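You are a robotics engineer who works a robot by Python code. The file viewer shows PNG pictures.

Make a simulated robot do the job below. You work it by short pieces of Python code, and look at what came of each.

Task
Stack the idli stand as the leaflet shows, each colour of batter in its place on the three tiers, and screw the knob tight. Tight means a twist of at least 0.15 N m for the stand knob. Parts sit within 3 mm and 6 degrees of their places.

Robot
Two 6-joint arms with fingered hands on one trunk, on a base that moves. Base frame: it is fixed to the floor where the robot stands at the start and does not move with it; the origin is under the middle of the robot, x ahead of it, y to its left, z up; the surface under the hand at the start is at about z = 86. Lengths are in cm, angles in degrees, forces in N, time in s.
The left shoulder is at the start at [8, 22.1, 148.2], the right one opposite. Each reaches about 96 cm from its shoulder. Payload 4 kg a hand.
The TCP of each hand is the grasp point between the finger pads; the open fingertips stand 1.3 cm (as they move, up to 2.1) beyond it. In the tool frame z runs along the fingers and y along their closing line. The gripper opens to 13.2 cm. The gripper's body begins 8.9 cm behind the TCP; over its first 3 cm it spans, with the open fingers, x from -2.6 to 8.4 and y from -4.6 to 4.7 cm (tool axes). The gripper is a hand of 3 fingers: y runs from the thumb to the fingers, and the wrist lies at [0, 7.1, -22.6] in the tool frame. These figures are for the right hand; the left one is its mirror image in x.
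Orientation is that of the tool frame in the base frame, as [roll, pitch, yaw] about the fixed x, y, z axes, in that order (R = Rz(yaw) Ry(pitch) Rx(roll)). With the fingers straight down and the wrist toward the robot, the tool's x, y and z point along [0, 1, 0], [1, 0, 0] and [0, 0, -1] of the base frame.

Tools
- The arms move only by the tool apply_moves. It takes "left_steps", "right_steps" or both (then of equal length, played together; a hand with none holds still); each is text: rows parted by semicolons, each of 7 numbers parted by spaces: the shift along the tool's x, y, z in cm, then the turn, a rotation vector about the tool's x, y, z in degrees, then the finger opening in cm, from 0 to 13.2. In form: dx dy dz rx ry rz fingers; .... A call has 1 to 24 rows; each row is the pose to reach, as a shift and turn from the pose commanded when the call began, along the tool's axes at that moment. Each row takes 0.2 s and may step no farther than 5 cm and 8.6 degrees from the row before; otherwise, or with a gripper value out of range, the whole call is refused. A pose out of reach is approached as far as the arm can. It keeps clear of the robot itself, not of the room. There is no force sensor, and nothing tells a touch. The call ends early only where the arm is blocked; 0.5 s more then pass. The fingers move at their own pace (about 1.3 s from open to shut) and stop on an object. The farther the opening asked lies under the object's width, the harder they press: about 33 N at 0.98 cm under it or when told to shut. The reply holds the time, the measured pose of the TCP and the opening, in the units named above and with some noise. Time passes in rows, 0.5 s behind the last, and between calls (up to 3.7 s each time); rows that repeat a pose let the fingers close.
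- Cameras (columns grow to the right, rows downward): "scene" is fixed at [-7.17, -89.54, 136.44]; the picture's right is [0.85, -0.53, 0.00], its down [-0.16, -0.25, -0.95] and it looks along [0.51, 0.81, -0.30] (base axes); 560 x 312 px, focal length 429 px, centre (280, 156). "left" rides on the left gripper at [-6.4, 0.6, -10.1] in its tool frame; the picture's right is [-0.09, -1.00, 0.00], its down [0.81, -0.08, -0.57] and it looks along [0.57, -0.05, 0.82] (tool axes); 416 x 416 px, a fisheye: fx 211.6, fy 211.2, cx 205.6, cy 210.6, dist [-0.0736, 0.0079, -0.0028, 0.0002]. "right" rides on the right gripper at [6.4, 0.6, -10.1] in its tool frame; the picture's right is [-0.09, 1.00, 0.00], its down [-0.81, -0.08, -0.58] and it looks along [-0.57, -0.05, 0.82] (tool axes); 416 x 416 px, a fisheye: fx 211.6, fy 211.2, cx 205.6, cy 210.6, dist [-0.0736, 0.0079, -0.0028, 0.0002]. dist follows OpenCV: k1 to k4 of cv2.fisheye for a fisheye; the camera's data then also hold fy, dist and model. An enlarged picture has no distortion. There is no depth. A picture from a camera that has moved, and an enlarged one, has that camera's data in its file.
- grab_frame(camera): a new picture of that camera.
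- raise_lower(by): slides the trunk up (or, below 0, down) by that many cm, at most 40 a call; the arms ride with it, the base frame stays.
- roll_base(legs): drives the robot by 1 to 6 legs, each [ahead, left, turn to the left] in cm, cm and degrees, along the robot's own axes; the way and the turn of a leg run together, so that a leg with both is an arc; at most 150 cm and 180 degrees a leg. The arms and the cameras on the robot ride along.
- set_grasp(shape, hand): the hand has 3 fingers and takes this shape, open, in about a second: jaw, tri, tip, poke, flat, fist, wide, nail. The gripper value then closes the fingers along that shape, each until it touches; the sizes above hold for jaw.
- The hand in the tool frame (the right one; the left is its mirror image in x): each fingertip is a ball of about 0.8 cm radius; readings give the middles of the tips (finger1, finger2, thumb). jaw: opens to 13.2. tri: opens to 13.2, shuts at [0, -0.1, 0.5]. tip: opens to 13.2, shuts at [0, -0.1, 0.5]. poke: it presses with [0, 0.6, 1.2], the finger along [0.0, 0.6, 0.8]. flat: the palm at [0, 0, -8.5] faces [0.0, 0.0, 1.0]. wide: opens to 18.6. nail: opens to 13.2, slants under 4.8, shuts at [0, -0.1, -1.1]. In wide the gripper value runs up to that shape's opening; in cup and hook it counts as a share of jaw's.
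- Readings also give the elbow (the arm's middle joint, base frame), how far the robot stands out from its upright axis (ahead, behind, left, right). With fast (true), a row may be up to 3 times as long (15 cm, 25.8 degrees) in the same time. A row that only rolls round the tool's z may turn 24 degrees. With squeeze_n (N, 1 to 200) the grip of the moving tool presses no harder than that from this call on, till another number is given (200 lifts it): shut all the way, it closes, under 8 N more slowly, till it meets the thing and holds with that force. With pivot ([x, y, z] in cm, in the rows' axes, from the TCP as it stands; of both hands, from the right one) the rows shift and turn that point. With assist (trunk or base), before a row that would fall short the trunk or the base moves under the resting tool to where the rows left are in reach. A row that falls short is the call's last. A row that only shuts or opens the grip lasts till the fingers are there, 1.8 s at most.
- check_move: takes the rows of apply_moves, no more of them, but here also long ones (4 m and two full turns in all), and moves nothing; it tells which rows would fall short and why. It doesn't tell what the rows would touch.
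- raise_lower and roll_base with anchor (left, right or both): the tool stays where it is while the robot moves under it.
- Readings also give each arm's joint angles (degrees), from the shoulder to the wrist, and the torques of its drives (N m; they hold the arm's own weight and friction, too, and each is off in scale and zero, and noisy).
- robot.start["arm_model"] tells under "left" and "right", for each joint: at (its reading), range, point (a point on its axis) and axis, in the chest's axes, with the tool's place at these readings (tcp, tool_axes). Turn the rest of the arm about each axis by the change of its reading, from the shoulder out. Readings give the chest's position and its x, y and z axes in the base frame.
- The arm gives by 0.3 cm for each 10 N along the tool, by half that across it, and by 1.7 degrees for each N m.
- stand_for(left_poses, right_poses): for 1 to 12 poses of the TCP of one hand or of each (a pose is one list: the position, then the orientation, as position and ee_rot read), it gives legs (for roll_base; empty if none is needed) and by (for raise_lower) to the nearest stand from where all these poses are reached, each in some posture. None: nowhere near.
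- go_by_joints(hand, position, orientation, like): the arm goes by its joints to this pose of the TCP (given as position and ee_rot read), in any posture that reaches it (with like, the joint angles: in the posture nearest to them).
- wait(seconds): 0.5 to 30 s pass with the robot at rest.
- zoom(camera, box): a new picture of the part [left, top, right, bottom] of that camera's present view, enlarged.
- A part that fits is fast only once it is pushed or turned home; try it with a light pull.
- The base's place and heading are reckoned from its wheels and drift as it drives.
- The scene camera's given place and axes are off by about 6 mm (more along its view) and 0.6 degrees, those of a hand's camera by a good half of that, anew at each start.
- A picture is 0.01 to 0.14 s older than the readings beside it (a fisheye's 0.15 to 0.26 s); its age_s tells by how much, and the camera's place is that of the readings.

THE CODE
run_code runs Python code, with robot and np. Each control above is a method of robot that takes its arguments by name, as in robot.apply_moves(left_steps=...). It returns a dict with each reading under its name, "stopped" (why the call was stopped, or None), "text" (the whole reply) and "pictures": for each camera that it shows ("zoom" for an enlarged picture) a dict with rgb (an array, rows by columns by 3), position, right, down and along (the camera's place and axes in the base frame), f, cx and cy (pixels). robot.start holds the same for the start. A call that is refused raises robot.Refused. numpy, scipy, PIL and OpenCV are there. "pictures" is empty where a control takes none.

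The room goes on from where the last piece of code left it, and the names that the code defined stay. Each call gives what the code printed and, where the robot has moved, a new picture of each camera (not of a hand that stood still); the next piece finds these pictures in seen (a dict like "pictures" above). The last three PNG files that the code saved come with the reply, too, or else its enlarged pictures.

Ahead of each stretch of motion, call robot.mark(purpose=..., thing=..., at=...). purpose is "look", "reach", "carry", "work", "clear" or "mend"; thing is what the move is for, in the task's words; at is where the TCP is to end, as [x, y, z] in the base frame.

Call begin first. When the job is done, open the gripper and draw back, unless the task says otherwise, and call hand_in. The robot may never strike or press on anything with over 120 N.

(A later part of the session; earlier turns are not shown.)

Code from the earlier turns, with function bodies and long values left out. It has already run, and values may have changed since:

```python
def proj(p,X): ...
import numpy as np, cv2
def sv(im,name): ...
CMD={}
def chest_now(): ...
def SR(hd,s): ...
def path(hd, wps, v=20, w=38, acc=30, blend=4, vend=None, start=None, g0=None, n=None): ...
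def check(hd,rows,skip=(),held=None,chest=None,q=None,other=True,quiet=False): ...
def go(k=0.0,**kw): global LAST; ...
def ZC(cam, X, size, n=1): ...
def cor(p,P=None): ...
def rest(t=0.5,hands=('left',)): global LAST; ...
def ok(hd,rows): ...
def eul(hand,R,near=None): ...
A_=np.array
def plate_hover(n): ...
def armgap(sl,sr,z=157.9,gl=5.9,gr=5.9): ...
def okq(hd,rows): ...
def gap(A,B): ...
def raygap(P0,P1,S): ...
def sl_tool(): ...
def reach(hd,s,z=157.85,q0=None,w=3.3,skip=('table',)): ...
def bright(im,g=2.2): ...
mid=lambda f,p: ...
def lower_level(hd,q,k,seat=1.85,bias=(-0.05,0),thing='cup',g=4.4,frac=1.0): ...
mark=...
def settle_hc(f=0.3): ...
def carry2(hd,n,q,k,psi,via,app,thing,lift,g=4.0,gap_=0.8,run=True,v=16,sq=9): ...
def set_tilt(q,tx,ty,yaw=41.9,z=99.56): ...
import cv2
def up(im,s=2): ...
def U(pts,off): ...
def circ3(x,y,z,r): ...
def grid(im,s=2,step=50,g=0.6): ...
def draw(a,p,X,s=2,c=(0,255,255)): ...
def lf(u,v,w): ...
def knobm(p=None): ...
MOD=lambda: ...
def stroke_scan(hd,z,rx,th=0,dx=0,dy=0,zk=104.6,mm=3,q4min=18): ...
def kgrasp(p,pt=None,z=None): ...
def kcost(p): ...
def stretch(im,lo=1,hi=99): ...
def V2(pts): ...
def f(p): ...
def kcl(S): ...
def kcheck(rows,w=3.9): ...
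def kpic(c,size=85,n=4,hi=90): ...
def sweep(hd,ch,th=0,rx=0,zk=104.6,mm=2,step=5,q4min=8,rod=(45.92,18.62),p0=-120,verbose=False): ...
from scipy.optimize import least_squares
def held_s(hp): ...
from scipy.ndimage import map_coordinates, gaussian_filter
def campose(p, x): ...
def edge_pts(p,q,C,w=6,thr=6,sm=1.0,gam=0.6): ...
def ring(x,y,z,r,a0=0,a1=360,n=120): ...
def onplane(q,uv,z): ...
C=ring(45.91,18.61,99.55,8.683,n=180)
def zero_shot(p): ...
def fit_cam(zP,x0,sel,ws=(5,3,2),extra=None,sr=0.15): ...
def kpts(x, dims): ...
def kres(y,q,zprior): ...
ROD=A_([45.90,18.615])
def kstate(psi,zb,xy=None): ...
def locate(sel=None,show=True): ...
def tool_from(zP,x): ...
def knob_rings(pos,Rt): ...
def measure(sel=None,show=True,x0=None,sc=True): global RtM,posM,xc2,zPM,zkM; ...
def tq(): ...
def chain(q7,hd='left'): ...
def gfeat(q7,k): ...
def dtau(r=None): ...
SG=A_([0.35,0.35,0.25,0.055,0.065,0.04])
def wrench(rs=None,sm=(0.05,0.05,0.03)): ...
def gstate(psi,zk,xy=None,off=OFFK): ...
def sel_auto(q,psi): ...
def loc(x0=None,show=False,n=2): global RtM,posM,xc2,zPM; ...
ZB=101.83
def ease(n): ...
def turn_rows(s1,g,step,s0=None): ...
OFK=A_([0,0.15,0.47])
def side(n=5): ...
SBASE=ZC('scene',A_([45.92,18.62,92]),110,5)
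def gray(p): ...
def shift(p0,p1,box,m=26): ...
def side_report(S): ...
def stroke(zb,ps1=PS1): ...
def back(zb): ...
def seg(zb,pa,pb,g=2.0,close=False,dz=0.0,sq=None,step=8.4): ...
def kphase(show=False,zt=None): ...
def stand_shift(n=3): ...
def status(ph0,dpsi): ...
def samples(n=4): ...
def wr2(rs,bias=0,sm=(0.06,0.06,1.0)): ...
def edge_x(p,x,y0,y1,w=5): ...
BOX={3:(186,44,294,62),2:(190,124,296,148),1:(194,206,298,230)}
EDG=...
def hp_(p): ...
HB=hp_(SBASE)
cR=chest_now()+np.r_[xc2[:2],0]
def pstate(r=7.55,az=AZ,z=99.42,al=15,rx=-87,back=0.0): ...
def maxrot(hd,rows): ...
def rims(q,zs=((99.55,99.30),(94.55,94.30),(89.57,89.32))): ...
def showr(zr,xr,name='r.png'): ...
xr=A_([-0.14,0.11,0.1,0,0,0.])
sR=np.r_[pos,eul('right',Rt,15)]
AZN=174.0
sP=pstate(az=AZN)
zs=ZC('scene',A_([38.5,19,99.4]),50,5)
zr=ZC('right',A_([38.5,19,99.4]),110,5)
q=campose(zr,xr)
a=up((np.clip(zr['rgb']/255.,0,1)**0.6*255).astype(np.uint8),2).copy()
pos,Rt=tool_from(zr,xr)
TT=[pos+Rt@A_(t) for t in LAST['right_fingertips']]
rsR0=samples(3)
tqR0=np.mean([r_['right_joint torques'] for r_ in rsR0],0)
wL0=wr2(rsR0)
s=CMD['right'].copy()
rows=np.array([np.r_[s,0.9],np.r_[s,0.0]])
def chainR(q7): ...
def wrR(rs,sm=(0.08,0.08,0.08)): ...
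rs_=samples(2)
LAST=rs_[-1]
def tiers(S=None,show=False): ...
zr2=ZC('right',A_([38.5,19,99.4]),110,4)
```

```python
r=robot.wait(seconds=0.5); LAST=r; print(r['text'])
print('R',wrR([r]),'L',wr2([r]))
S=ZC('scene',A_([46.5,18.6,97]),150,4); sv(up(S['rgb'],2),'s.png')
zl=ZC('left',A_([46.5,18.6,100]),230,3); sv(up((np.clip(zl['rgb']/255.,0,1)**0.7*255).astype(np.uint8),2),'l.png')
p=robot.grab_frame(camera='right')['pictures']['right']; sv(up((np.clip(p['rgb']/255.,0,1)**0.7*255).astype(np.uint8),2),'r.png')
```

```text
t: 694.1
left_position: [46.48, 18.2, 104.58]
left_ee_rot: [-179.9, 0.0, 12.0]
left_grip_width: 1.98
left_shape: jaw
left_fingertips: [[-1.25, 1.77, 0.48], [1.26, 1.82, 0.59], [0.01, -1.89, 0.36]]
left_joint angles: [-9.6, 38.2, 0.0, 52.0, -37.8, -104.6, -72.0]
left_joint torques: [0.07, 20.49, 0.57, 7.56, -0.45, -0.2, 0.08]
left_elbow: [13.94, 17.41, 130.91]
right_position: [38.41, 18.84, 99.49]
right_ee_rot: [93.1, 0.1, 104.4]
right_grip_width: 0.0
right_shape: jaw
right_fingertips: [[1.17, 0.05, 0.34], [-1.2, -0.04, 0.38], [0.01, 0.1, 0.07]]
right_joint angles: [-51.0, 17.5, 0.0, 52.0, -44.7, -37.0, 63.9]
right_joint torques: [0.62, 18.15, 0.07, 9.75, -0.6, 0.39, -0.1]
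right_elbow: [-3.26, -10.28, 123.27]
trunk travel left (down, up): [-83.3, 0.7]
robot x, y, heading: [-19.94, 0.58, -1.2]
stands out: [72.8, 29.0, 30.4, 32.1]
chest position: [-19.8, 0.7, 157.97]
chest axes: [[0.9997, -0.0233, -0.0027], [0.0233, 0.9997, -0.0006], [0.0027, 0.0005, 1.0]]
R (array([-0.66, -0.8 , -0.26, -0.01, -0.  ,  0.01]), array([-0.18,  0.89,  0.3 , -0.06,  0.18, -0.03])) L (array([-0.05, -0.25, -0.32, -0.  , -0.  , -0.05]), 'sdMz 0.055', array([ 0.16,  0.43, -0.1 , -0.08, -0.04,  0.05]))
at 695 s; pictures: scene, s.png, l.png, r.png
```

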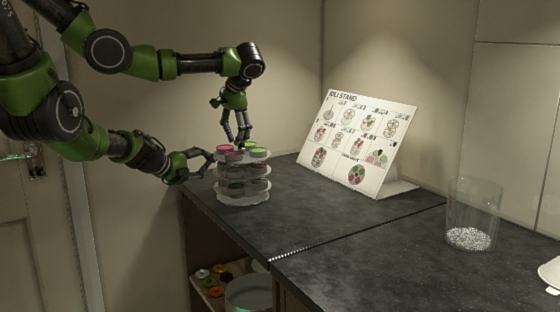

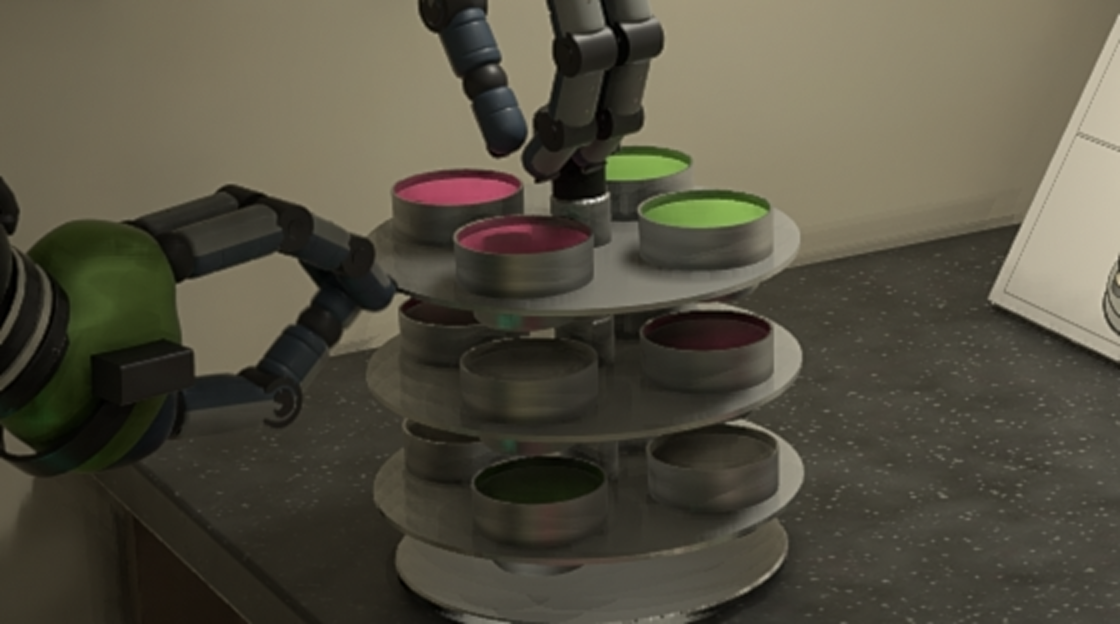

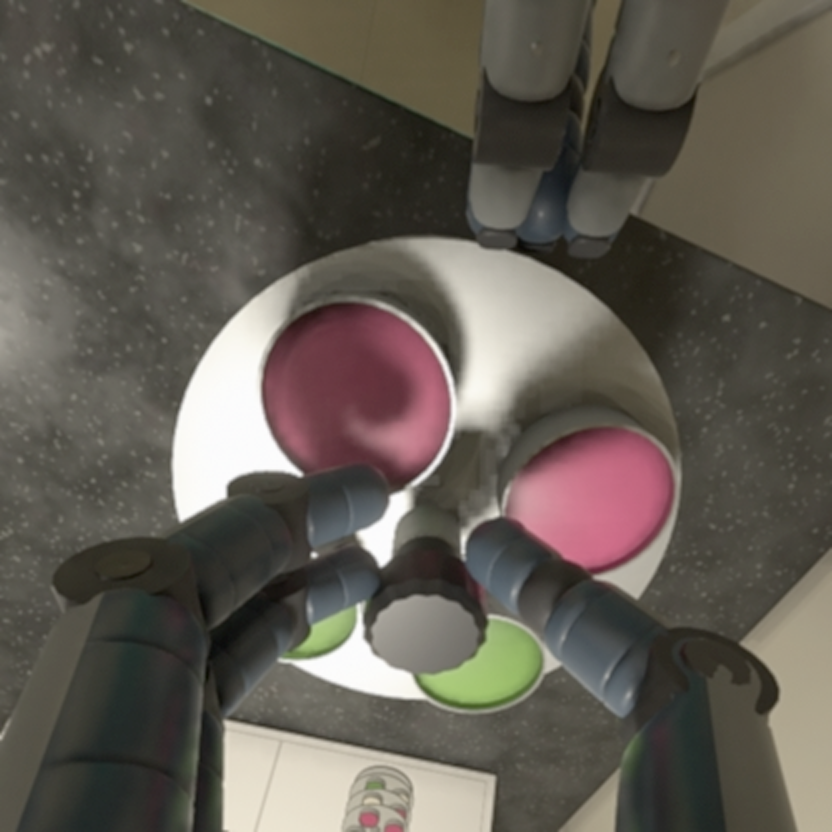

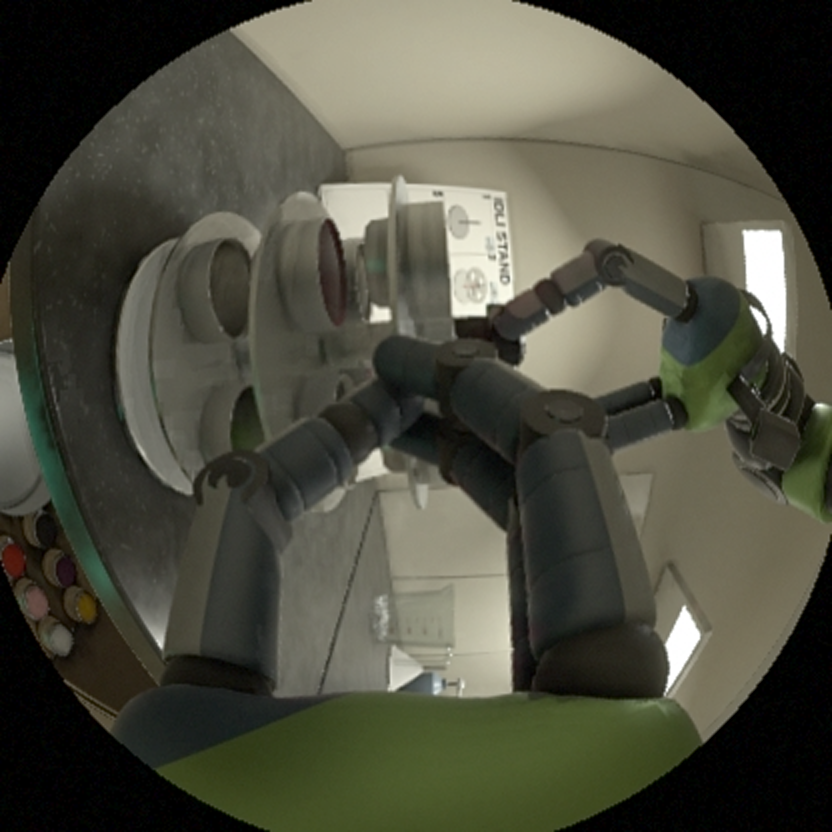

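```python
xprev=A_([-0.12,0.25,-0.03,0,0,0.])
zl=ZC('left',A_([47.5,19,99.6]),225,4); zero_shot(zl)
q=campose(zl,xprev)
best_=None
G=gaussian_filter((zl['rgb'].astype(float).mean(2)/255)**0.6*255,1.5); gy,gx=np.gradient(G); GMg=np.hypot(gx,gy)
for dx in np.arange(1,4,0.1):
    for dy in np.arange(-1,2,0.1):
        uv=proj(q,C+[dx,dy,0]); sc=map_coordinates(GMg,[uv[:,1],uv[:,0]],order=1).mean()
        if best_ is None or sc>best_[0]: best_=(sc,dx,dy)
print(best_)
x=xprev-np.r_[best_[1],best_[2],0,0,0,0]
sel=sel_auto(campose(zl,x),-77); sel=sel[(sel<80)|(sel>96)]
xn,E,I,rms=fit_cam(zl,x,sel,ws=(4,2.5,1.5)); print(xn.round(3),rms,len(I))
DS=(xprev-xn)[:2]; print('stand moved',DS)
a=up((np.clip(zl['rgb']/255.,0,1)**0.7*255).astype(np.uint8),3).copy(); q=campose(zl,xn); draw(a,q,C,3)
for e in E: cv2.circle(a,(int(e[0]*3+1),int(e[1]*3+1)),2,(255,0,0),-1)
for k in range(4):
    an=np.radians(42+90*k); draw(a,q,ring(45.91+5.284*np.cos(an),18.61+5.284*np.sin(an),101.34,2.6,n=48),3,(255,255,0))
sv(a,'p.png')
```

```text
(np.float64(15.101707012412797), np.float64(2.000000000000001), np.float64(0.7999999999999996))
[-2.14 -0.51 -0.11 -0.01  0.07 -0.  ] 0.17399829821702426 82
stand moved [2.02 0.76]
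at 698 s; pictures: p.png
```

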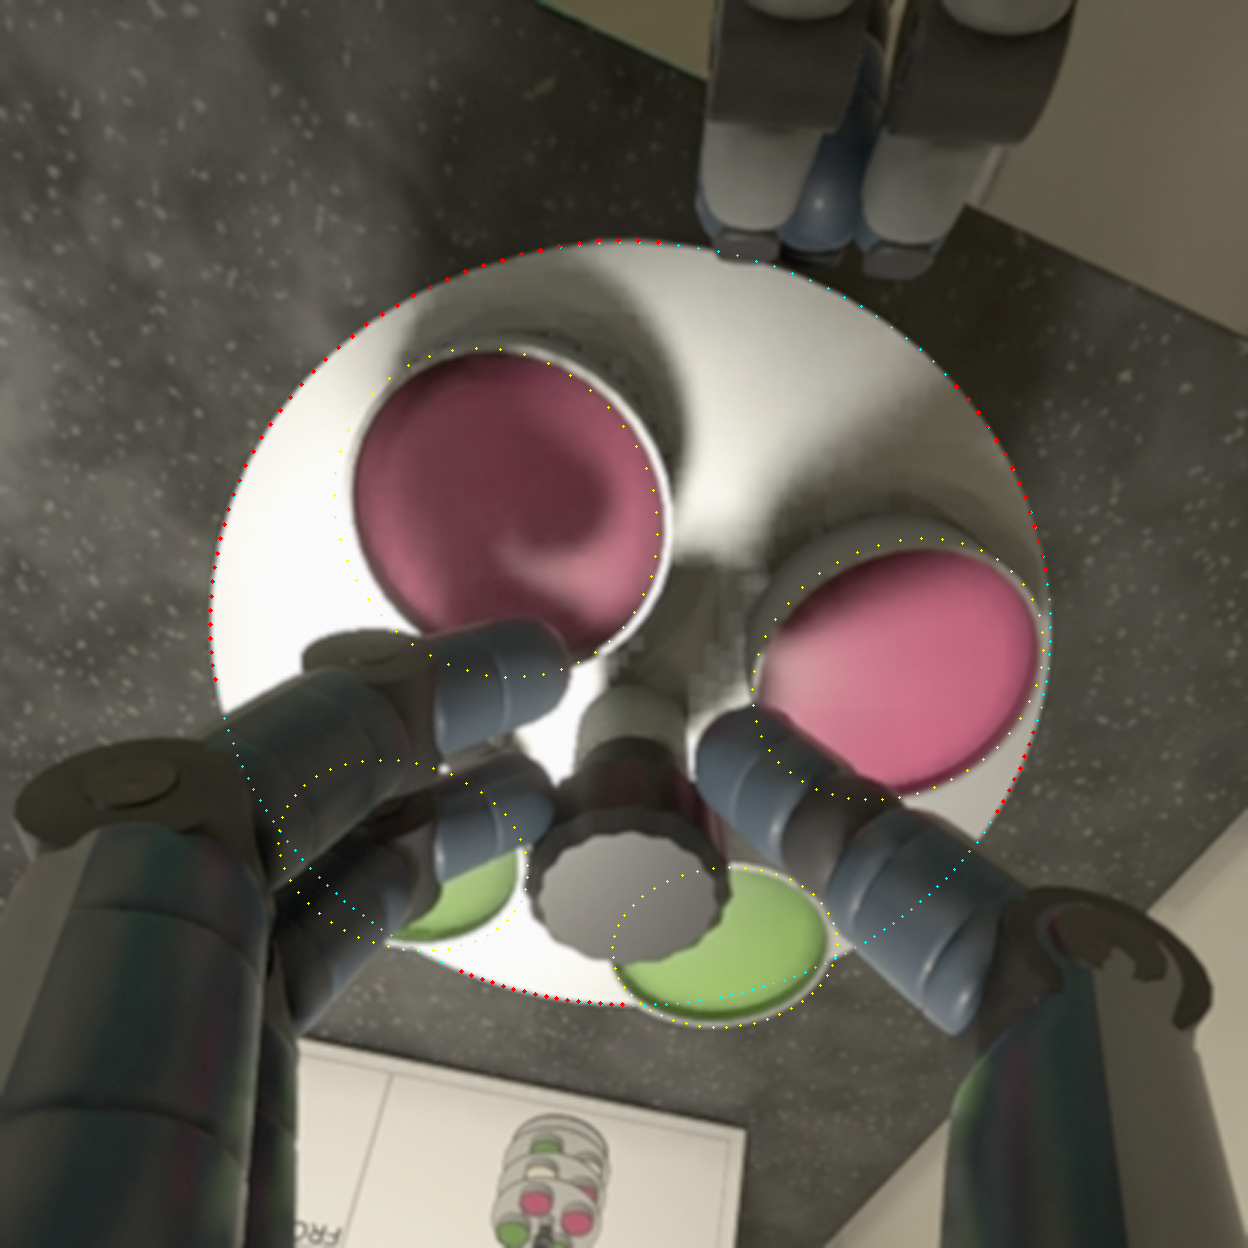

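```python
SB2=ZC('scene',A_([47.9,19.4,93.5]),110,6)
def silx(p,q,cen,z,r,sg,w=5,h=0.45):
    # lateral position of a vertical silhouette of a cylinder, in cm relative to the model
    v=A_(cen)-q['position'][:2]; v/=np.linalg.norm(v); n_=A_([v[1],-v[0]])
    G=gaussian_filter(p['rgb'].astype(float),(0.7,0.7,0)); ss=np.arange(-w,w+.01,.1)/17.5
    prof=0
    for zz in np.linspace(z-h,z+h,9):
        X=np.c_[cen[0]+(sg*r+ss)*n_[0],cen[1]+(sg*r+ss)*n_[1],zz+0*ss]; uv=proj(q,X)
        prof=prof+np.stack([map_coordinates(G[...,k],[uv[:,1],uv[:,0]],order=3) for k in range(3)],1)
    d=np.abs(np.gradient(prof.mean(1))); return ss[d.argmax()],d.max()/9*10
def rimfit(p,q,cen,z,r=2.6,a0=0,a1=360,mode='ridge',ws=(5,3,2),n=72,free_z=False):
    c_=np.r_[cen,z].astype(float)
    G=gaussian_filter((p['rgb'].astype(float).min(2)/255)**0.6*255,0.8)
    for w in ws:
        Cc=ring(*c_,r,a0,a1,n); uv=proj(q,Cc); t=np.gradient(uv,axis=0); nn=np.c_[t[:,1],-t[:,0]]; nn/=np.linalg.norm(nn,axis=1)[:,None]
        ss=np.arange(-w-2,w+2.01,.25); P=uv[:,None]+ss[None,:,None]*nn[:,None]; V=map_coordinates(G,[P[...,1],P[...,0]],order=3,mode='nearest')
        Rr=V[:,8:-8]-0.5*(V[:,:-16]+V[:,16:]); j=Rr.argmax(1); st_=Rr.max(1); E=uv+ss[8:-8][j][:,None]*nn; m=st_>1.5
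        f=lambda y:np.r_[((proj(q,ring(y[0],y[1],y[2],r,a0,a1,n))-E)*nn).sum(1)[m]/0.3,(y[2]-z)/(0.3 if free_z else 0.001)]
        s=least_squares(f,c_,loss='cauchy'); c_=s.x
    return c_,E[m],np.median(np.abs(s.fun[:-1]))*0.3
a=up((np.clip(zl['rgb']/255.,0,1)**0.7*255).astype(np.uint8),3).copy(); q=campose(zl,xn)
for nm,k in (('BL',0),('FL',1),('FR',2),('BR',3)):
    an=np.radians(40+90*k); cen=A_([45.91,18.61])+5.284*A_([np.cos(an),np.sin(an)])
    c_,E,e=rimfit(zl,q,cen,101.34,2.58,a0=(0 if nm!='BR' else -80),a1=(360 if nm!='BR' else 60))
    d=c_[:2]-[45.91,18.61]; print(nm,'r %.2f yaw %.1f'%(np.hypot(*d),(np.degrees(np.arctan2(d[1],d[0]))-42+45)%90-45),len(E),round(e,2))
    draw(a,q,ring(*c_,2.58,n=48),3,(255,255,0))
sv(a,'p.png')
b=up((np.clip(SB2['rgb']/255.,0,1)**0.7*255).astype(np.uint8),2).copy(); q=cor(SB2); cs=A_([45.91,18.61])+DS
for zt in (89.57,94.55,99.55):
    draw(b,q,ring(*cs,zt,8.683,n=120),2)
    for k in range(4):
        an=np.radians(42+90*k); draw(b,q,ring(cs[0]+5.284*np.cos(an),cs[1]+5.284*np.sin(an),zt+1.79,2.6,n=36),2,(255,255,0))
sv(b,'b.png')
```

```text
BL r 5.15 yaw -1.3 56 0.01
FL r 5.29 yaw -1.0 54 0.33
FR r 5.24 yaw -2.2 60 0.01
BR r 5.29 yaw -1.6 43 0.18
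at 700 s; pictures: p.png, b.png
```

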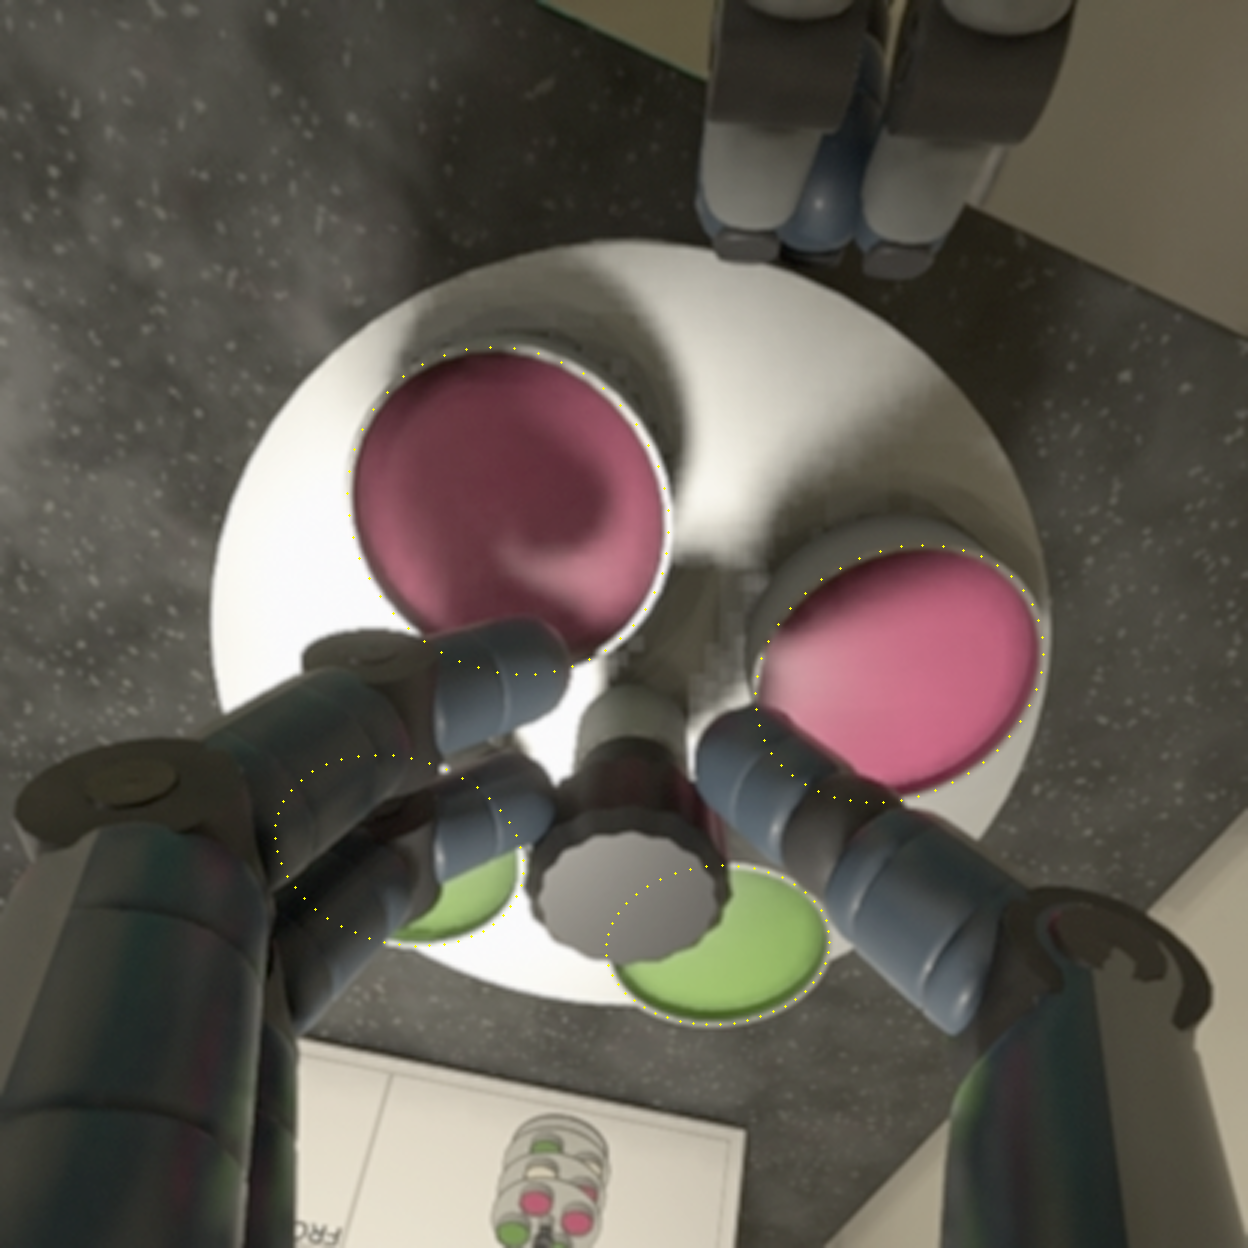

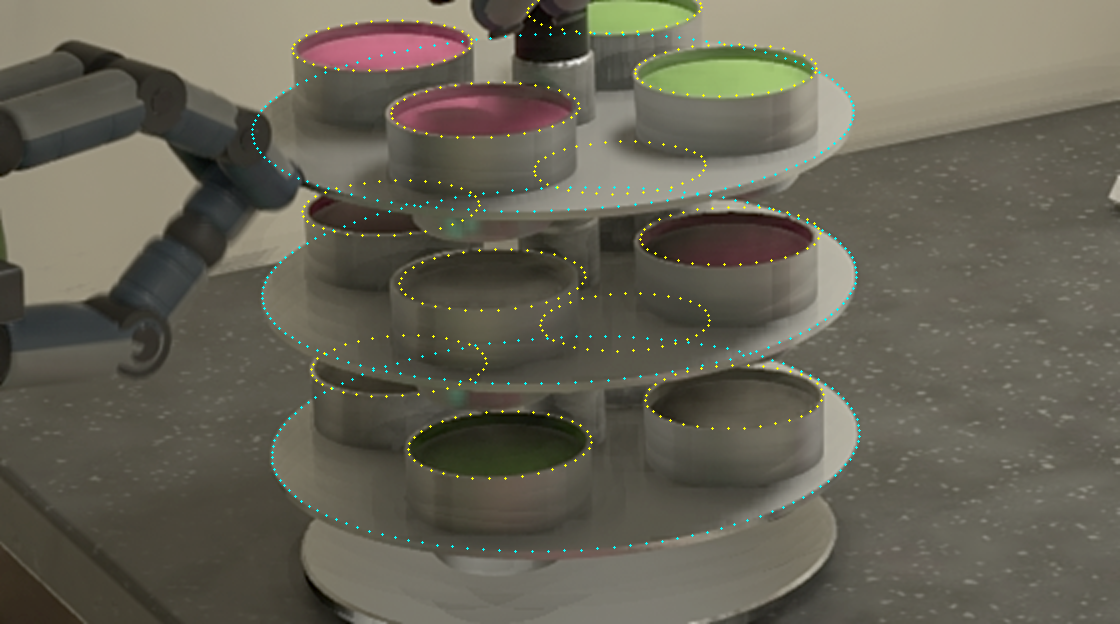

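```python
def tier_fit(S,cs,show=None):
    q=cor(S); out={}
    v=cs-q['position'][:2]; v=v/np.linalg.norm(v); n_=A_([v[1],-v[0]])
    b=up((np.clip(S['rgb']/255.,0,1)**0.7*255).astype(np.uint8),2).copy()
    for t,zt in ((1,89.57),(2,94.55),(3,99.55)):
        eR=silx(S,q,cs,zt-0.12,8.683,1,h=0.05); eL=silx(S,q,cs,zt-0.12,8.683,-1,h=0.05)
        res=[]
        for nm,k in (('FR',2),('BR',3),('FL',1)):
            an=np.radians(41+90*k); cen=cs+5.284*A_([np.cos(an),np.sin(an)])
            rg=(0,360) if (nm!='FL' or t==3) else (140,260)
            c_,E,e=rimfit(S,q,cen,zt+1.79,2.58,*rg,ws=(4,2.5,1.5)); draw(b,q,ring(*c_,2.58,n=36),2,(255,255,0))
            an=np.radians(42+90*k); d=c_[:2]-cs-5.284*A_([np.cos(an),np.sin(an)])
            res.append((nm,round(d@n_,2),round(d@v,2)))
        out[t]=(round(eL[0],2),round(eR[0],2),res); print(t,out[t])
    if show: sv(b,show)
    return out
print('before'); TF0=tier_fit(SBASE,A_([45.91,18.61]),'b0.png')
print('now'); TF1=tier_fit(SB2,A_([45.91,18.61])+DS,'b1.png')
def rect(S,cs,z=86.43,R=8.5,n=680):
    g=np.linspace(-R,R,n); X=np.stack([cs[0]+g[None,:]+0*g[:,None],cs[1]-g[:,None]+0*g[None,:],np.full((n,n),z)],-1); uv=proj(cor(S),X)
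    G=gray(S); H=G-gaussian_filter(G,4); return np.clip(128+25*map_coordinates(H,[uv[...,1],uv[...,0]],order=3),0,255).astype(np.uint8)
SB3=ZC('scene',A_([47.9,19.4,87.5]),110,8)
sv(np.dstack([np.hstack([rect(SBASE,A_([45.91,18.61])),rect(SB3,A_([45.91,18.61])+DS)])]*3),'t.png')
```

```text
before
1 (np.float64(-0.05), np.float64(-0.03), [('FR', np.float64(-0.05), np.float64(0.09)), ('BR', np.float64(0.01), np.float64(0.11)), ('FL', np.float64(0.04), np.float64(0.08))])
2 (np.float64(-0.01), np.float64(0.02), [('FR', np.float64(0.01), np.float64(0.07)), ('BR', np.float64(-0.12), np.float64(-0.05)), ('FL', np.float64(-0.03), np.float64(0.12))])
3 (np.float64(-0.0), np.float64(-0.0), [('FR', np.float64(0.01), np.float64(-0.08)), ('BR', np.float64(-0.08), np.float64(-0.02)), ('FL', np.float64(-0.16), np.float64(0.12))])
now
1 (np.float64(-0.05), np.float64(-0.04), [('FR', np.float64(-0.05), np.float64(0.07)), ('BR', np.float64(-0.03), np.float64(-0.21)), ('FL', np.float64(0.01), np.float64(0.07))])
2 (np.float64(-0.03), np.float64(-0.03), [('FR', np.float64(-0.25), np.float64(0.05)), ('BR', np.float64(-0.13), np.float64(-0.33)), ('FL', np.float64(0.07), np.float64(-0.0))])
3 (np.float64(0.06), np.float64(-0.01), [('FR', np.float64(-0.1), np.float64(0.05)), ('BR', np.float64(0.0), np.float64(-0.01)), ('FL', np.float64(0.01), np.float64(0.15))])
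at 703 s; pictures: b0.png, b1.png, t.png
```

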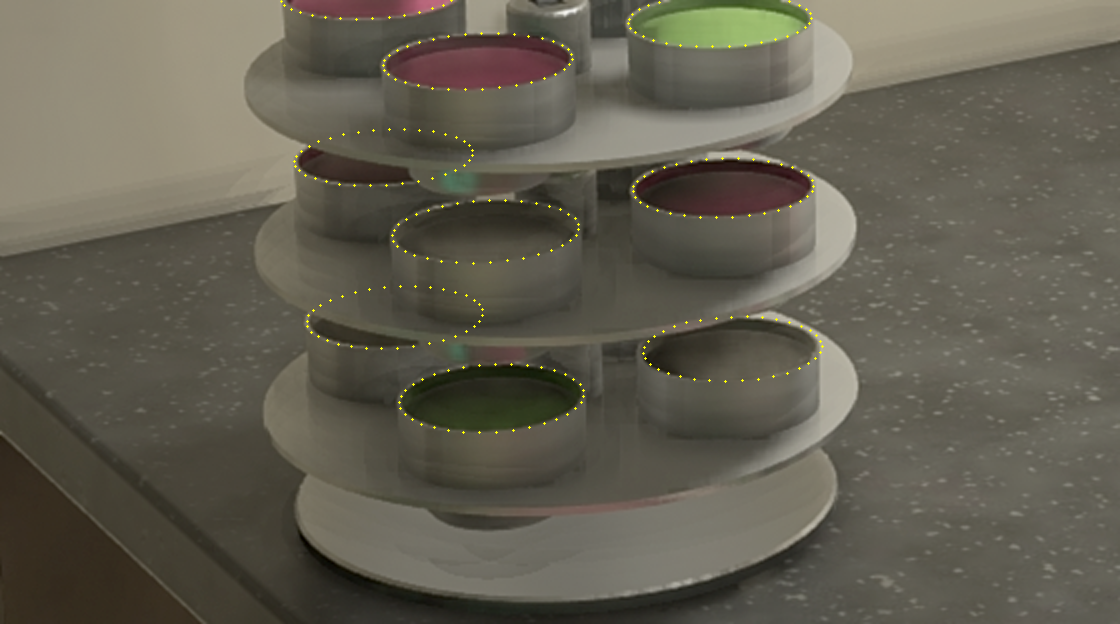

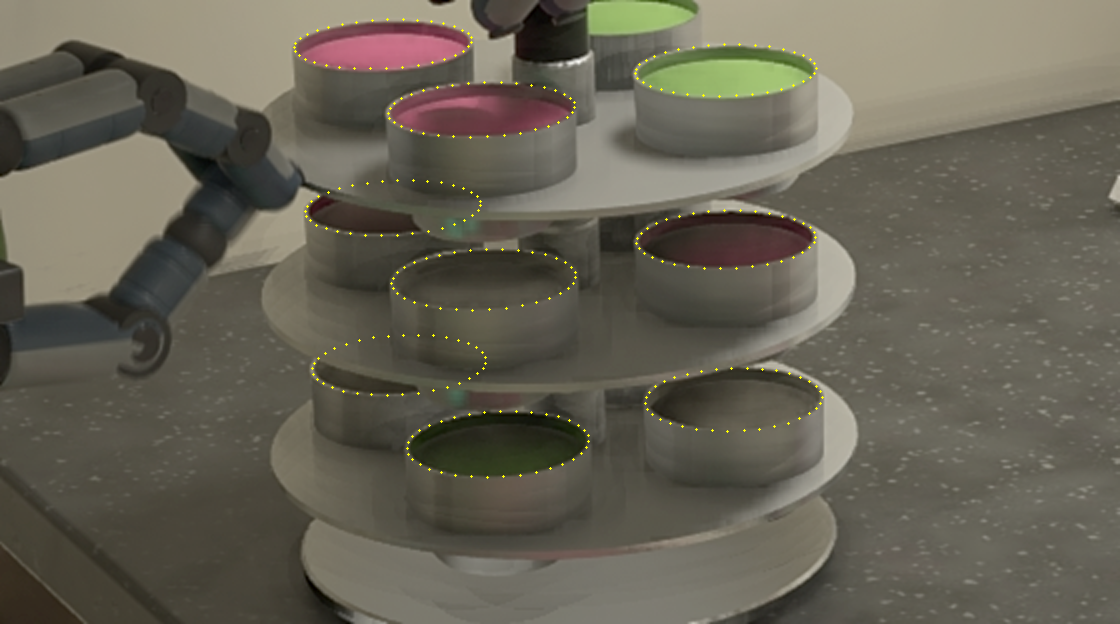

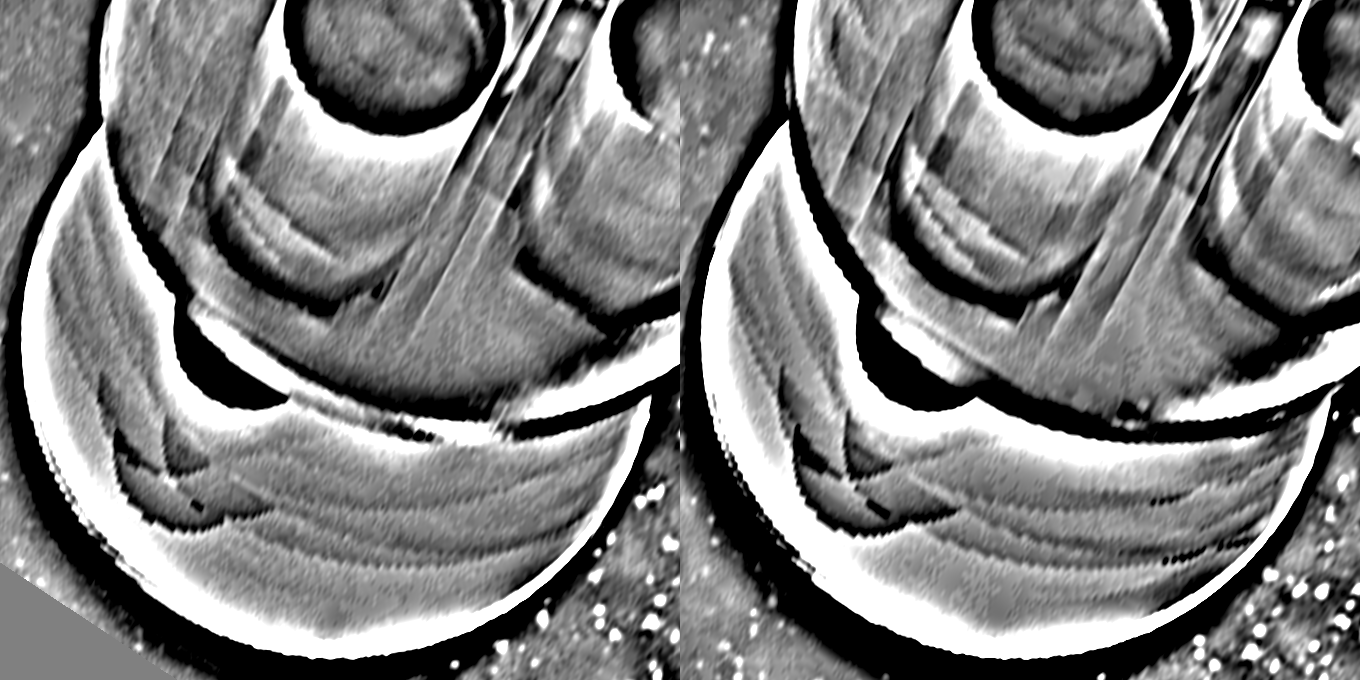

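```python
xc2=xn.copy(); pos,Rt=tool_from(zl,xn); stL=np.r_[pos,eul('left',Rt,-77)]; print('L true',stL,'CMD-DS',CMD['left'][:3]-np.r_[DS,0])
CMD['left'][:3]=0.5*(stL[:3]+CMD['left'][:3]-np.r_[DS,0])
CMD['right'][:2]-=DS; xr[:2]-=DS; CMD['right'][2]-=0.09
cS=chest_now()+np.r_[xc2[:2],0]; print(cS, sweep('left',cS,rx=0,mm=2.5,step=2,q4min=24,zk=104.0))
drop=0.39
PS0=-62
sS=gstate(PS0,ZB-drop+2.55,off=OFK)
rl=np.r_[[np.r_[CMD['left'],5.0]],[np.r_[CMD['left']+(sS-CMD['left'])*k,5.0] for k in ease(5)]]
sb_=CMD['right'].copy(); sb_[:3]-=0.9*SR('right',sb_)[:,2]
rr_=np.array([np.r_[CMD['right']+(sb_-CMD['right'])*k,g_] for k,g_ in ((0.5,0),(1,0),(1,0.15),(1,0.15),(1,0.15),(1,0.15))])
print(rl.round(2),rr_.round(2)); check('left',rl,skip=('rod','P3'),chest=cS); ok('left',rl)
mark('mend','stand knob',sS+np.r_[DS,0,0,0,0])
r=go(left=rl,right=rr_); rest(0.5,('left','right'))
st,rms=loc(show=True); print(kphase())
```

```text
L true [ 43.71  17.94 104.53 -77.18  -0.03  -0.06] CMD-DS [ 43.85  18.02 104.46]
[-21.77   0.19 157.67] ((-174, 'j7'), (-58, 'q4'))
[[ 43.78  17.98 104.49 -77.     0.     0.     5.  ]
 [ 44.06  18.09 104.49 -74.94   0.     0.     5.  ]
 [ 44.54  18.27 104.48 -71.47   0.     0.     5.  ]
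 [ 45.07  18.47 104.47 -67.53   0.     0.     5.  ]
 [ 45.55  18.64 104.46 -64.06   0.     0.     5.  ]
 [ 45.83  18.75 104.46 -62.     0.     0.     5.  ]] [[ 35.5   18.41  99.54  15.     0.   -87.     0.  ]
 [ 35.06  18.29  99.56  15.     0.   -87.     0.  ]
 [ 35.06  18.29  99.56  15.     0.   -87.     0.15]
 [ 35.06  18.29  99.56  15.     0.   -87.     0.15]
 [ 35.06  18.29  99.56  15.     0.   -87.     0.15]
 [ 35.06  18.29  99.56  15.     0.   -87.     0.15]]
left 6 rows; ik err 0.01; joint margin 9.5 (2.5, 'j6') dq/row 6 q [  -9.   50.   30.  -32. -104.  -55.] [('3FL', (1.75, 5.0)), ('3BR', (1.77, 5.0)), ('3FR', (1.79, 1.5)), ('3BL', (3.11, 5.0)), ('sl3', (4.24, 3.0))]
t 707.3 left at [ 48.59  18.76 104.42 -62.7   -0.2    0.1 ] off [ 2.76  0.01 -0.04 -0.7  -0.2   0.1 ] grip 4.96 tips [[-1.15, 3.28, 0.53], [1.23, 3.28, 0.58], [-0.03, -3.36, 0.46]] q [-7.7, 49.6, 0.0, 30.7, -32.3, -104.4, -55.1] tq [-0.34, 22.43, 0.52, 7.02, -0.2, -0.26, 0.07] chest [-19.77, 0.71, 157.97] stopped None
t 707.3 right at [ 37.65  18.44  99.52  14.5    0.1  -87.  ] off [ 2.59  0.15 -0.04 -0.5   0.1  -0.  ] grip 0.0 tips [[1.17, 0.15, 0.43], [-1.26, 0.08, 0.41], [0.04, -0.12, 0.22]] q [-51.6, 15.8, 0.0, 54.4, -44.3, -38.0, 63.7] tq [0.79, 17.14, 0.22, 8.72, -0.54, 0.36, -0.15] chest [-19.77, 0.71, 157.97] stopped None
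t 707.9 left at [ 48.61  18.74 104.42 -62.7   -0.2    0.1 ] off [ 2.78 -0.01 -0.04 -0.7  -0.2   0.1 ] grip 4.96 tips [[-1.15, 3.28, 0.53], [1.23, 3.28, 0.58], [-0.03, -3.36, 0.46]] q [-7.7, 49.7, 0.0, 30.7, -32.3, -104.4, -55.0] tq [0.02, 22.19, 0.44, 7.35, -0.29, -0.31, 0.02] chest [-19.77, 0.71, 157.97] stopped None
t 707.9 right at [ 37.65  18.44  99.52  14.5    0.1  -87.  ] off [ 2.59  0.15 -0.04 -0.5   0.1  -0.  ] grip 0.0 tips [[1.17, 0.15, 0.43], [-1.26, 0.08, 0.41], [0.04, -0.12, 0.22]] q [-51.6, 15.8, 0.0, 54.4, -44.3, -38.0, 63.7] tq [0.89, 17.06, -0.08, 8.8, -0.55, 0.24, 0.02] chest [-19.77, 0.71, 157.97] stopped None
fit [-2.17 -0.52 -0.11 -0.03  0.06 -0.  ] 0.1 86 true [ 45.93  18.69 104.32 -61.92  -0.15  -0.03] true-CMD [ 0.1  -0.06 -0.14  0.08 -0.15 -0.03]
(np.float64(19.72), np.float64(0.022), array([45.92, 18.59]), np.float64(1.422), np.float64(0.019))
at 710 s; pictures: scene, right, left, p.png
```

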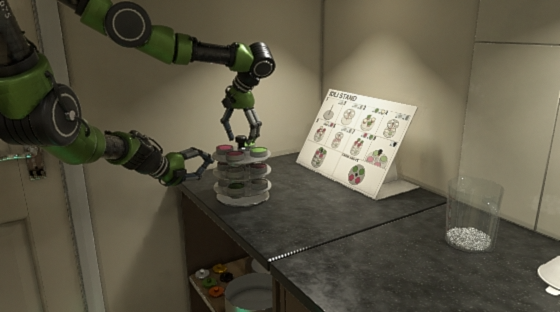

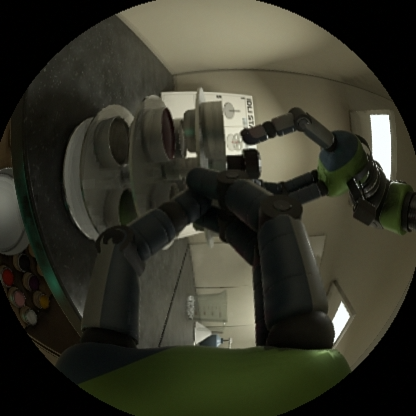

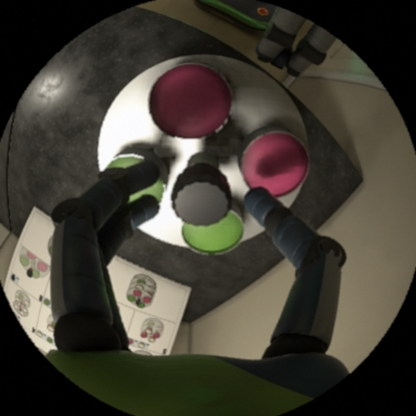

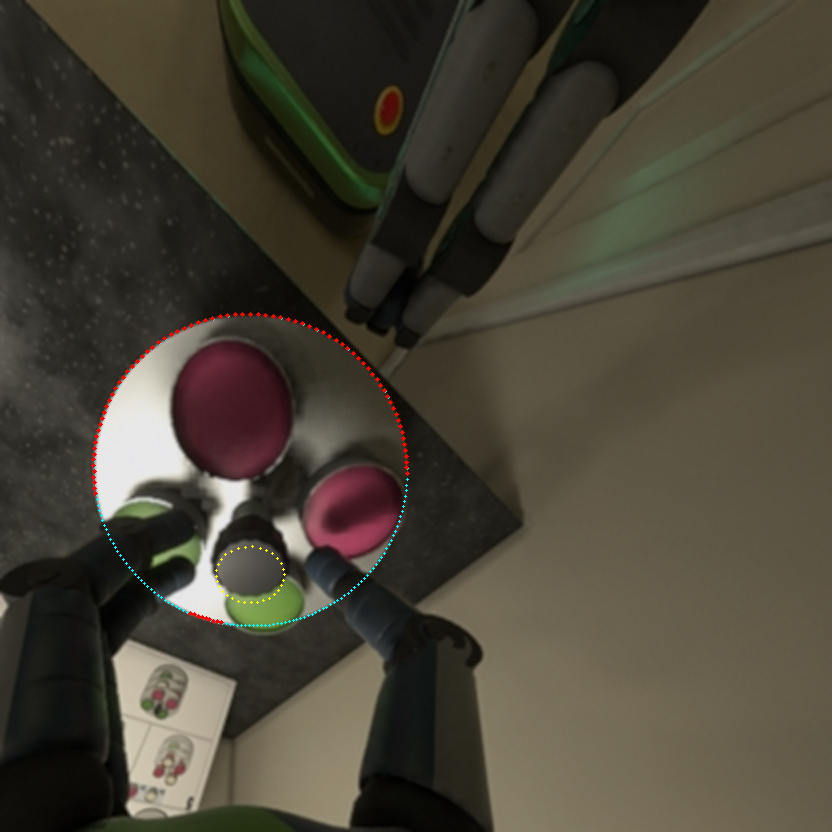

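```python
DS3=np.r_[DS,0]
_ZC0=ZC
def ZS(cam,X,size,n=1): return _ZC0(cam,A_(X)+DS3,size,n)
def loc(x0=None,show=False,n=2):
    global xc2,posM,RtM,zPM
    zPM=ZS('left',[45.91,18.61,99.6],225,n); zero_shot(zPM)
    x=(xc2*[1,1,1,0,0,0]) if x0 is None else x0
    sel=sel_auto(campose(zPM,x),CMD['left'][3]); sel=sel[(sel<76)|(sel>99)]
    xc2,E,I,rms=fit_cam(zPM,x,sel,ws=(7,4,2.5,1.5))
    posM,RtM=tool_from(zPM,xc2); st=np.r_[posM,eul('left',RtM,CMD['left'][3])]
    print('fit',xc2.round(2),round(rms,2),len(I),'true',st,'true-CMD',(st-CMD['left']).round(2))
    if show:
        a=up(zPM['rgb'],2).copy(); q=campose(zPM,xc2); draw(a,q,C,2)
        for e in E: cv2.circle(a,(int(e[0]*2+.5),int(e[1]*2+.5)),2,(255,0,0),-1)
        sv(a,'p.png')
    return st,rms
def kphase(show=False,zt=None):
    zt=ZB-drop+3.54 if zt is None else zt
    z=ZS('left',np.r_[ROD,zt],80,3); zero_shot(z); q=campose(z,xc2)
    G=gaussian_filter((z['rgb'].astype(float).mean(2)/255)**0.45*255,1.2)
    cen=ROD.copy(); ph=np.radians(np.arange(0,360,1.5))
    for it,w in enumerate((0.2,0.12,0.1)):
        rr=np.arange(1.39-w,1.39+w,0.004)
        X=np.stack([cen[0]+np.outer(np.cos(ph),rr),cen[1]+np.outer(np.sin(ph),rr),np.full((len(ph),len(rr)),zt)],-1)
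        uv=proj(q,X); V=map_coordinates(G,[uv[...,1],uv[...,0]],order=1); Dv=np.abs(np.gradient(gaussian_filter(V,(0,1.5)),axis=1))
        j=Dv.argmax(1); r_=rr[j]; wt=np.sqrt(Dv.max(1)); wt0=wt/wt.mean(); wt=wt0.copy()
        B=np.c_[np.ones_like(ph),np.cos(ph),np.sin(ph),np.cos(2*ph),np.sin(2*ph),np.cos(16*ph),np.sin(16*ph)]
        for k in range(6):
            b=np.linalg.lstsq(B*wt[:,None],r_*wt,rcond=None)[0]; e=r_-B@b; wt=wt0/(1+(e/0.02)**2)**.5
        cen=cen+b[1:3]
    a=np.degrees(np.arctan2(b[6],b[5]))/16
    if show:
        im=up((np.clip(z['rgb']/255.,0,1)**0.45*255).astype(np.uint8),2).copy()
        an=np.radians(a+22.5*np.arange(16)); draw(im,q,np.c_[cen[0]+1.43*np.cos(an),cen[1]+1.43*np.sin(an),np.full(16,zt)],2,(255,0,0)); sv(im,'k.png')
    return round(float(a%22.5),2),round(float(np.hypot(b[5],b[6])),3),cen.round(2),round(float(b[0]),3),round(float(np.median(np.abs(e))),3)
st,rms=loc(); print(kphase())
CMD['right'][2]=99.50
AZN=175.0
sP=pstate(r=7.5,az=AZN); sP[3:]=CMD['right'][3:]; sP[2]=99.52
rows=np.r_[[np.r_[CMD['right'],1.4]],path('right',[(sP,1.4,0,6)],g0=1.4)]; rows[:,6]=1.4; print(rows.round(2)); check('right',rows,chest=cS,skip=('P3',)); ok('right',rows)
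r=go(right=rows[:1]); print(LAST['right_fingertips'])
zr=ZS('right',[38.5,19,99.4],110,3); sv(up((np.clip(zr['rgb']/255.,0,1)**0.6*255).astype(np.uint8),2),'r.png')
```

```text
fit [-2.17 -0.54 -0.08  0.    0.09  0.  ] 0.11 62 true [ 45.93  18.67 104.34 -61.92  -0.17   0.03] true-CMD [ 0.1  -0.08 -0.12  0.08 -0.17  0.03]
(21.21, 0.027, array([45.91, 18.61]), 1.415, 0.008)
[[ 35.06  18.29  99.5   15.     0.   -87.     1.4 ]
 [ 35.56  18.44  99.5   15.     0.   -87.     1.4 ]
 [ 36.53  18.72  99.51  15.     0.   -87.     1.4 ]
 [ 37.5   19.    99.52  15.     0.   -87.     1.4 ]
 [ 37.99  19.14  99.52  15.     0.   -87.     1.4 ]]
right 5 rows; ik err 0.01; joint margin 46.2 (4.0, 'j4') dq/row 3 q [-49.  20.  48. -45. -35.  64.] [('3FR', (0.88, 4.0)), ('3FL', (1.13, 4.0)), ('P2', (1.65, 4.0)), ('2FL', (2.0, 4.0)), ('2FR', (2.3, 4.0))]
t 715.8 right at [ 37.65  18.44  99.52  14.5    0.1  -87.  ] off [ 2.59  0.15  0.02 -0.5   0.1  -0.  ] grip 1.52 tips [[1.18, 1.48, 0.49], [-1.15, 1.45, 0.55], [0.04, -1.57, 0.39]] q [-51.6, 15.8, 0.0, 54.4, -44.3, -38.0, 63.7] tq [0.01, 17.7, -0.32, 8.66, -0.64, 0.26, -0.12] chest [-19.77, 0.71, 157.97] stopped None
[[1.18, 1.48, 0.49], [-1.15, 1.45, 0.55], [0.04, -1.57, 0.39]]
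at 716 s; pictures: scene, right, r.png
```

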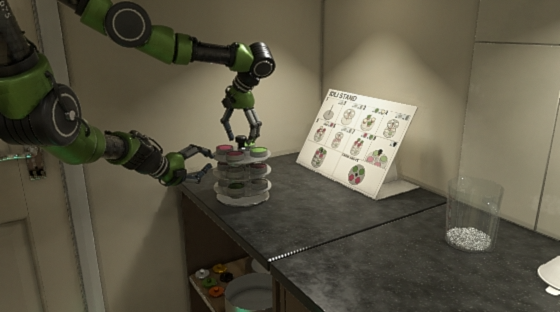

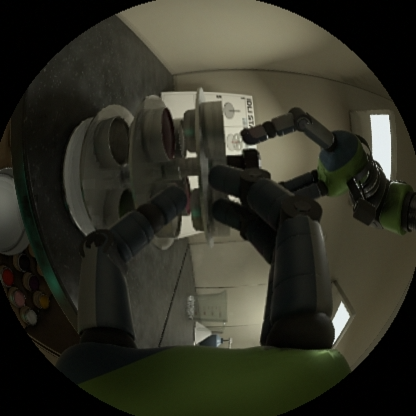

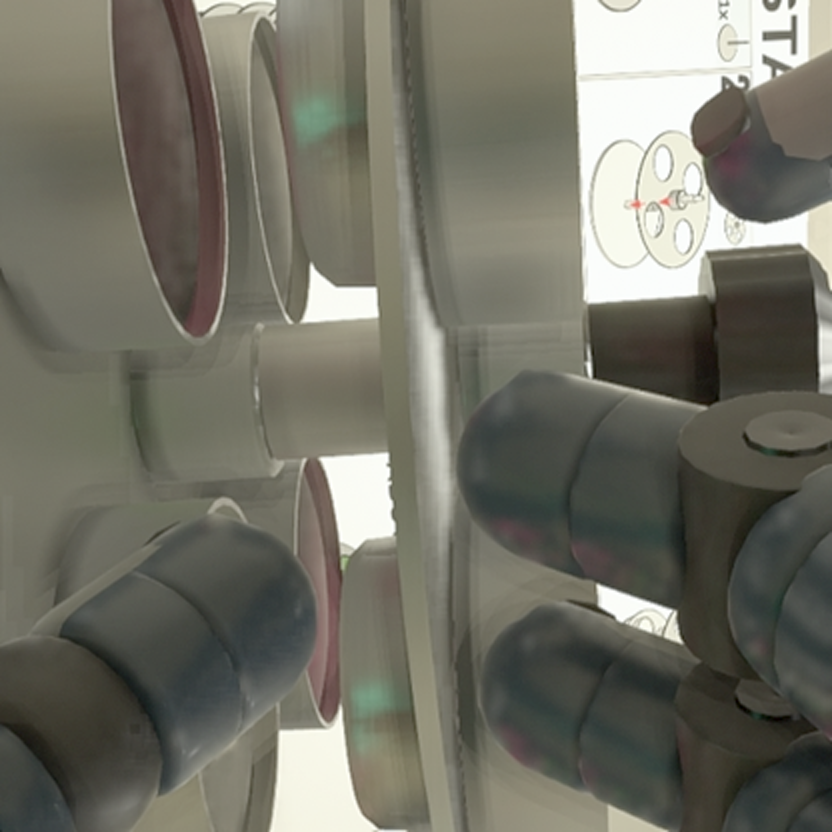

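```python
mark('reach','top plate',sP+np.r_[DS,0,0,0,0])
r=go(right=rows[1:]); rs_=samples(3); LAST=rs_[-1]; tqR0=np.mean([r_['right_joint torques'] for r_ in rs_],0); print(tqR0,LAST['right_position'],LAST['right_fingertips'], 'L',wr2(rs_))
def rview(dz=0):
    zr=ZS('right',[38.5,19,99.4],110,4); zero_shot(zr); x=xr.copy(); x[2]+=dz; q=campose(zr,x)
    a=up((np.clip(zr['rgb']/255.,0,1)**0.6*255).astype(np.uint8),2).copy()
    for Cc in rims(q)[:2]: draw(a,q,Cc[60:120],2,(0,255,255))
    pos,Rt=tool_from(zr,x); TT=[pos+Rt@A_(t) for t in LAST['right_fingertips']]; print(pos.round(2),np.round(TT,2)); draw(a,q,TT,2,(255,0,0)); sv(a,'r.png'); return zr
zr=rview(-0.075)
SB4=ZS('scene',[45.91,18.61,93.5],110,6); sv(up(SB4['rgb'],2),'b.png')
```

```text
t 717.1 right at [ 40.62  19.25  99.54  14.6    0.1  -87.  ] off [ 2.63  0.11  0.02 -0.4   0.1  -0.  ] grip 1.53 tips [[1.18, 1.48, 0.49], [-1.15, 1.45, 0.55], [0.04, -1.57, 0.39]] q [-49.5, 21.3, 0.0, 46.3, -45.8, -34.7, 64.6] tq [1.77, 19.67, -0.57, 9.04, -0.62, 0.39, -0.08] chest [-19.75, 0.73, 157.97] stopped None
[ 0.73 18.53  0.08  9.38 -0.53  0.34 -0.08] [40.61, 19.24, 99.51] [[1.18, 1.48, 0.49], [-1.15, 1.45, 0.55], [0.04, -1.57, 0.39]] L (array([ 0.06,  0.07, -0.45,  0.  , -0.  ,  0.02]), 'sdMz 0.039', array([-0.05,  0.35,  0.04, -0.01, -0.02, -0.02]))
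[37.83 19.12 99.64] [[ 38.07  20.41 101.09]
 [ 38.73  18.18 101.06]
 [ 38.11  19.24  98.05]]
at 719 s; pictures: scene, right, r.png, b.png
```

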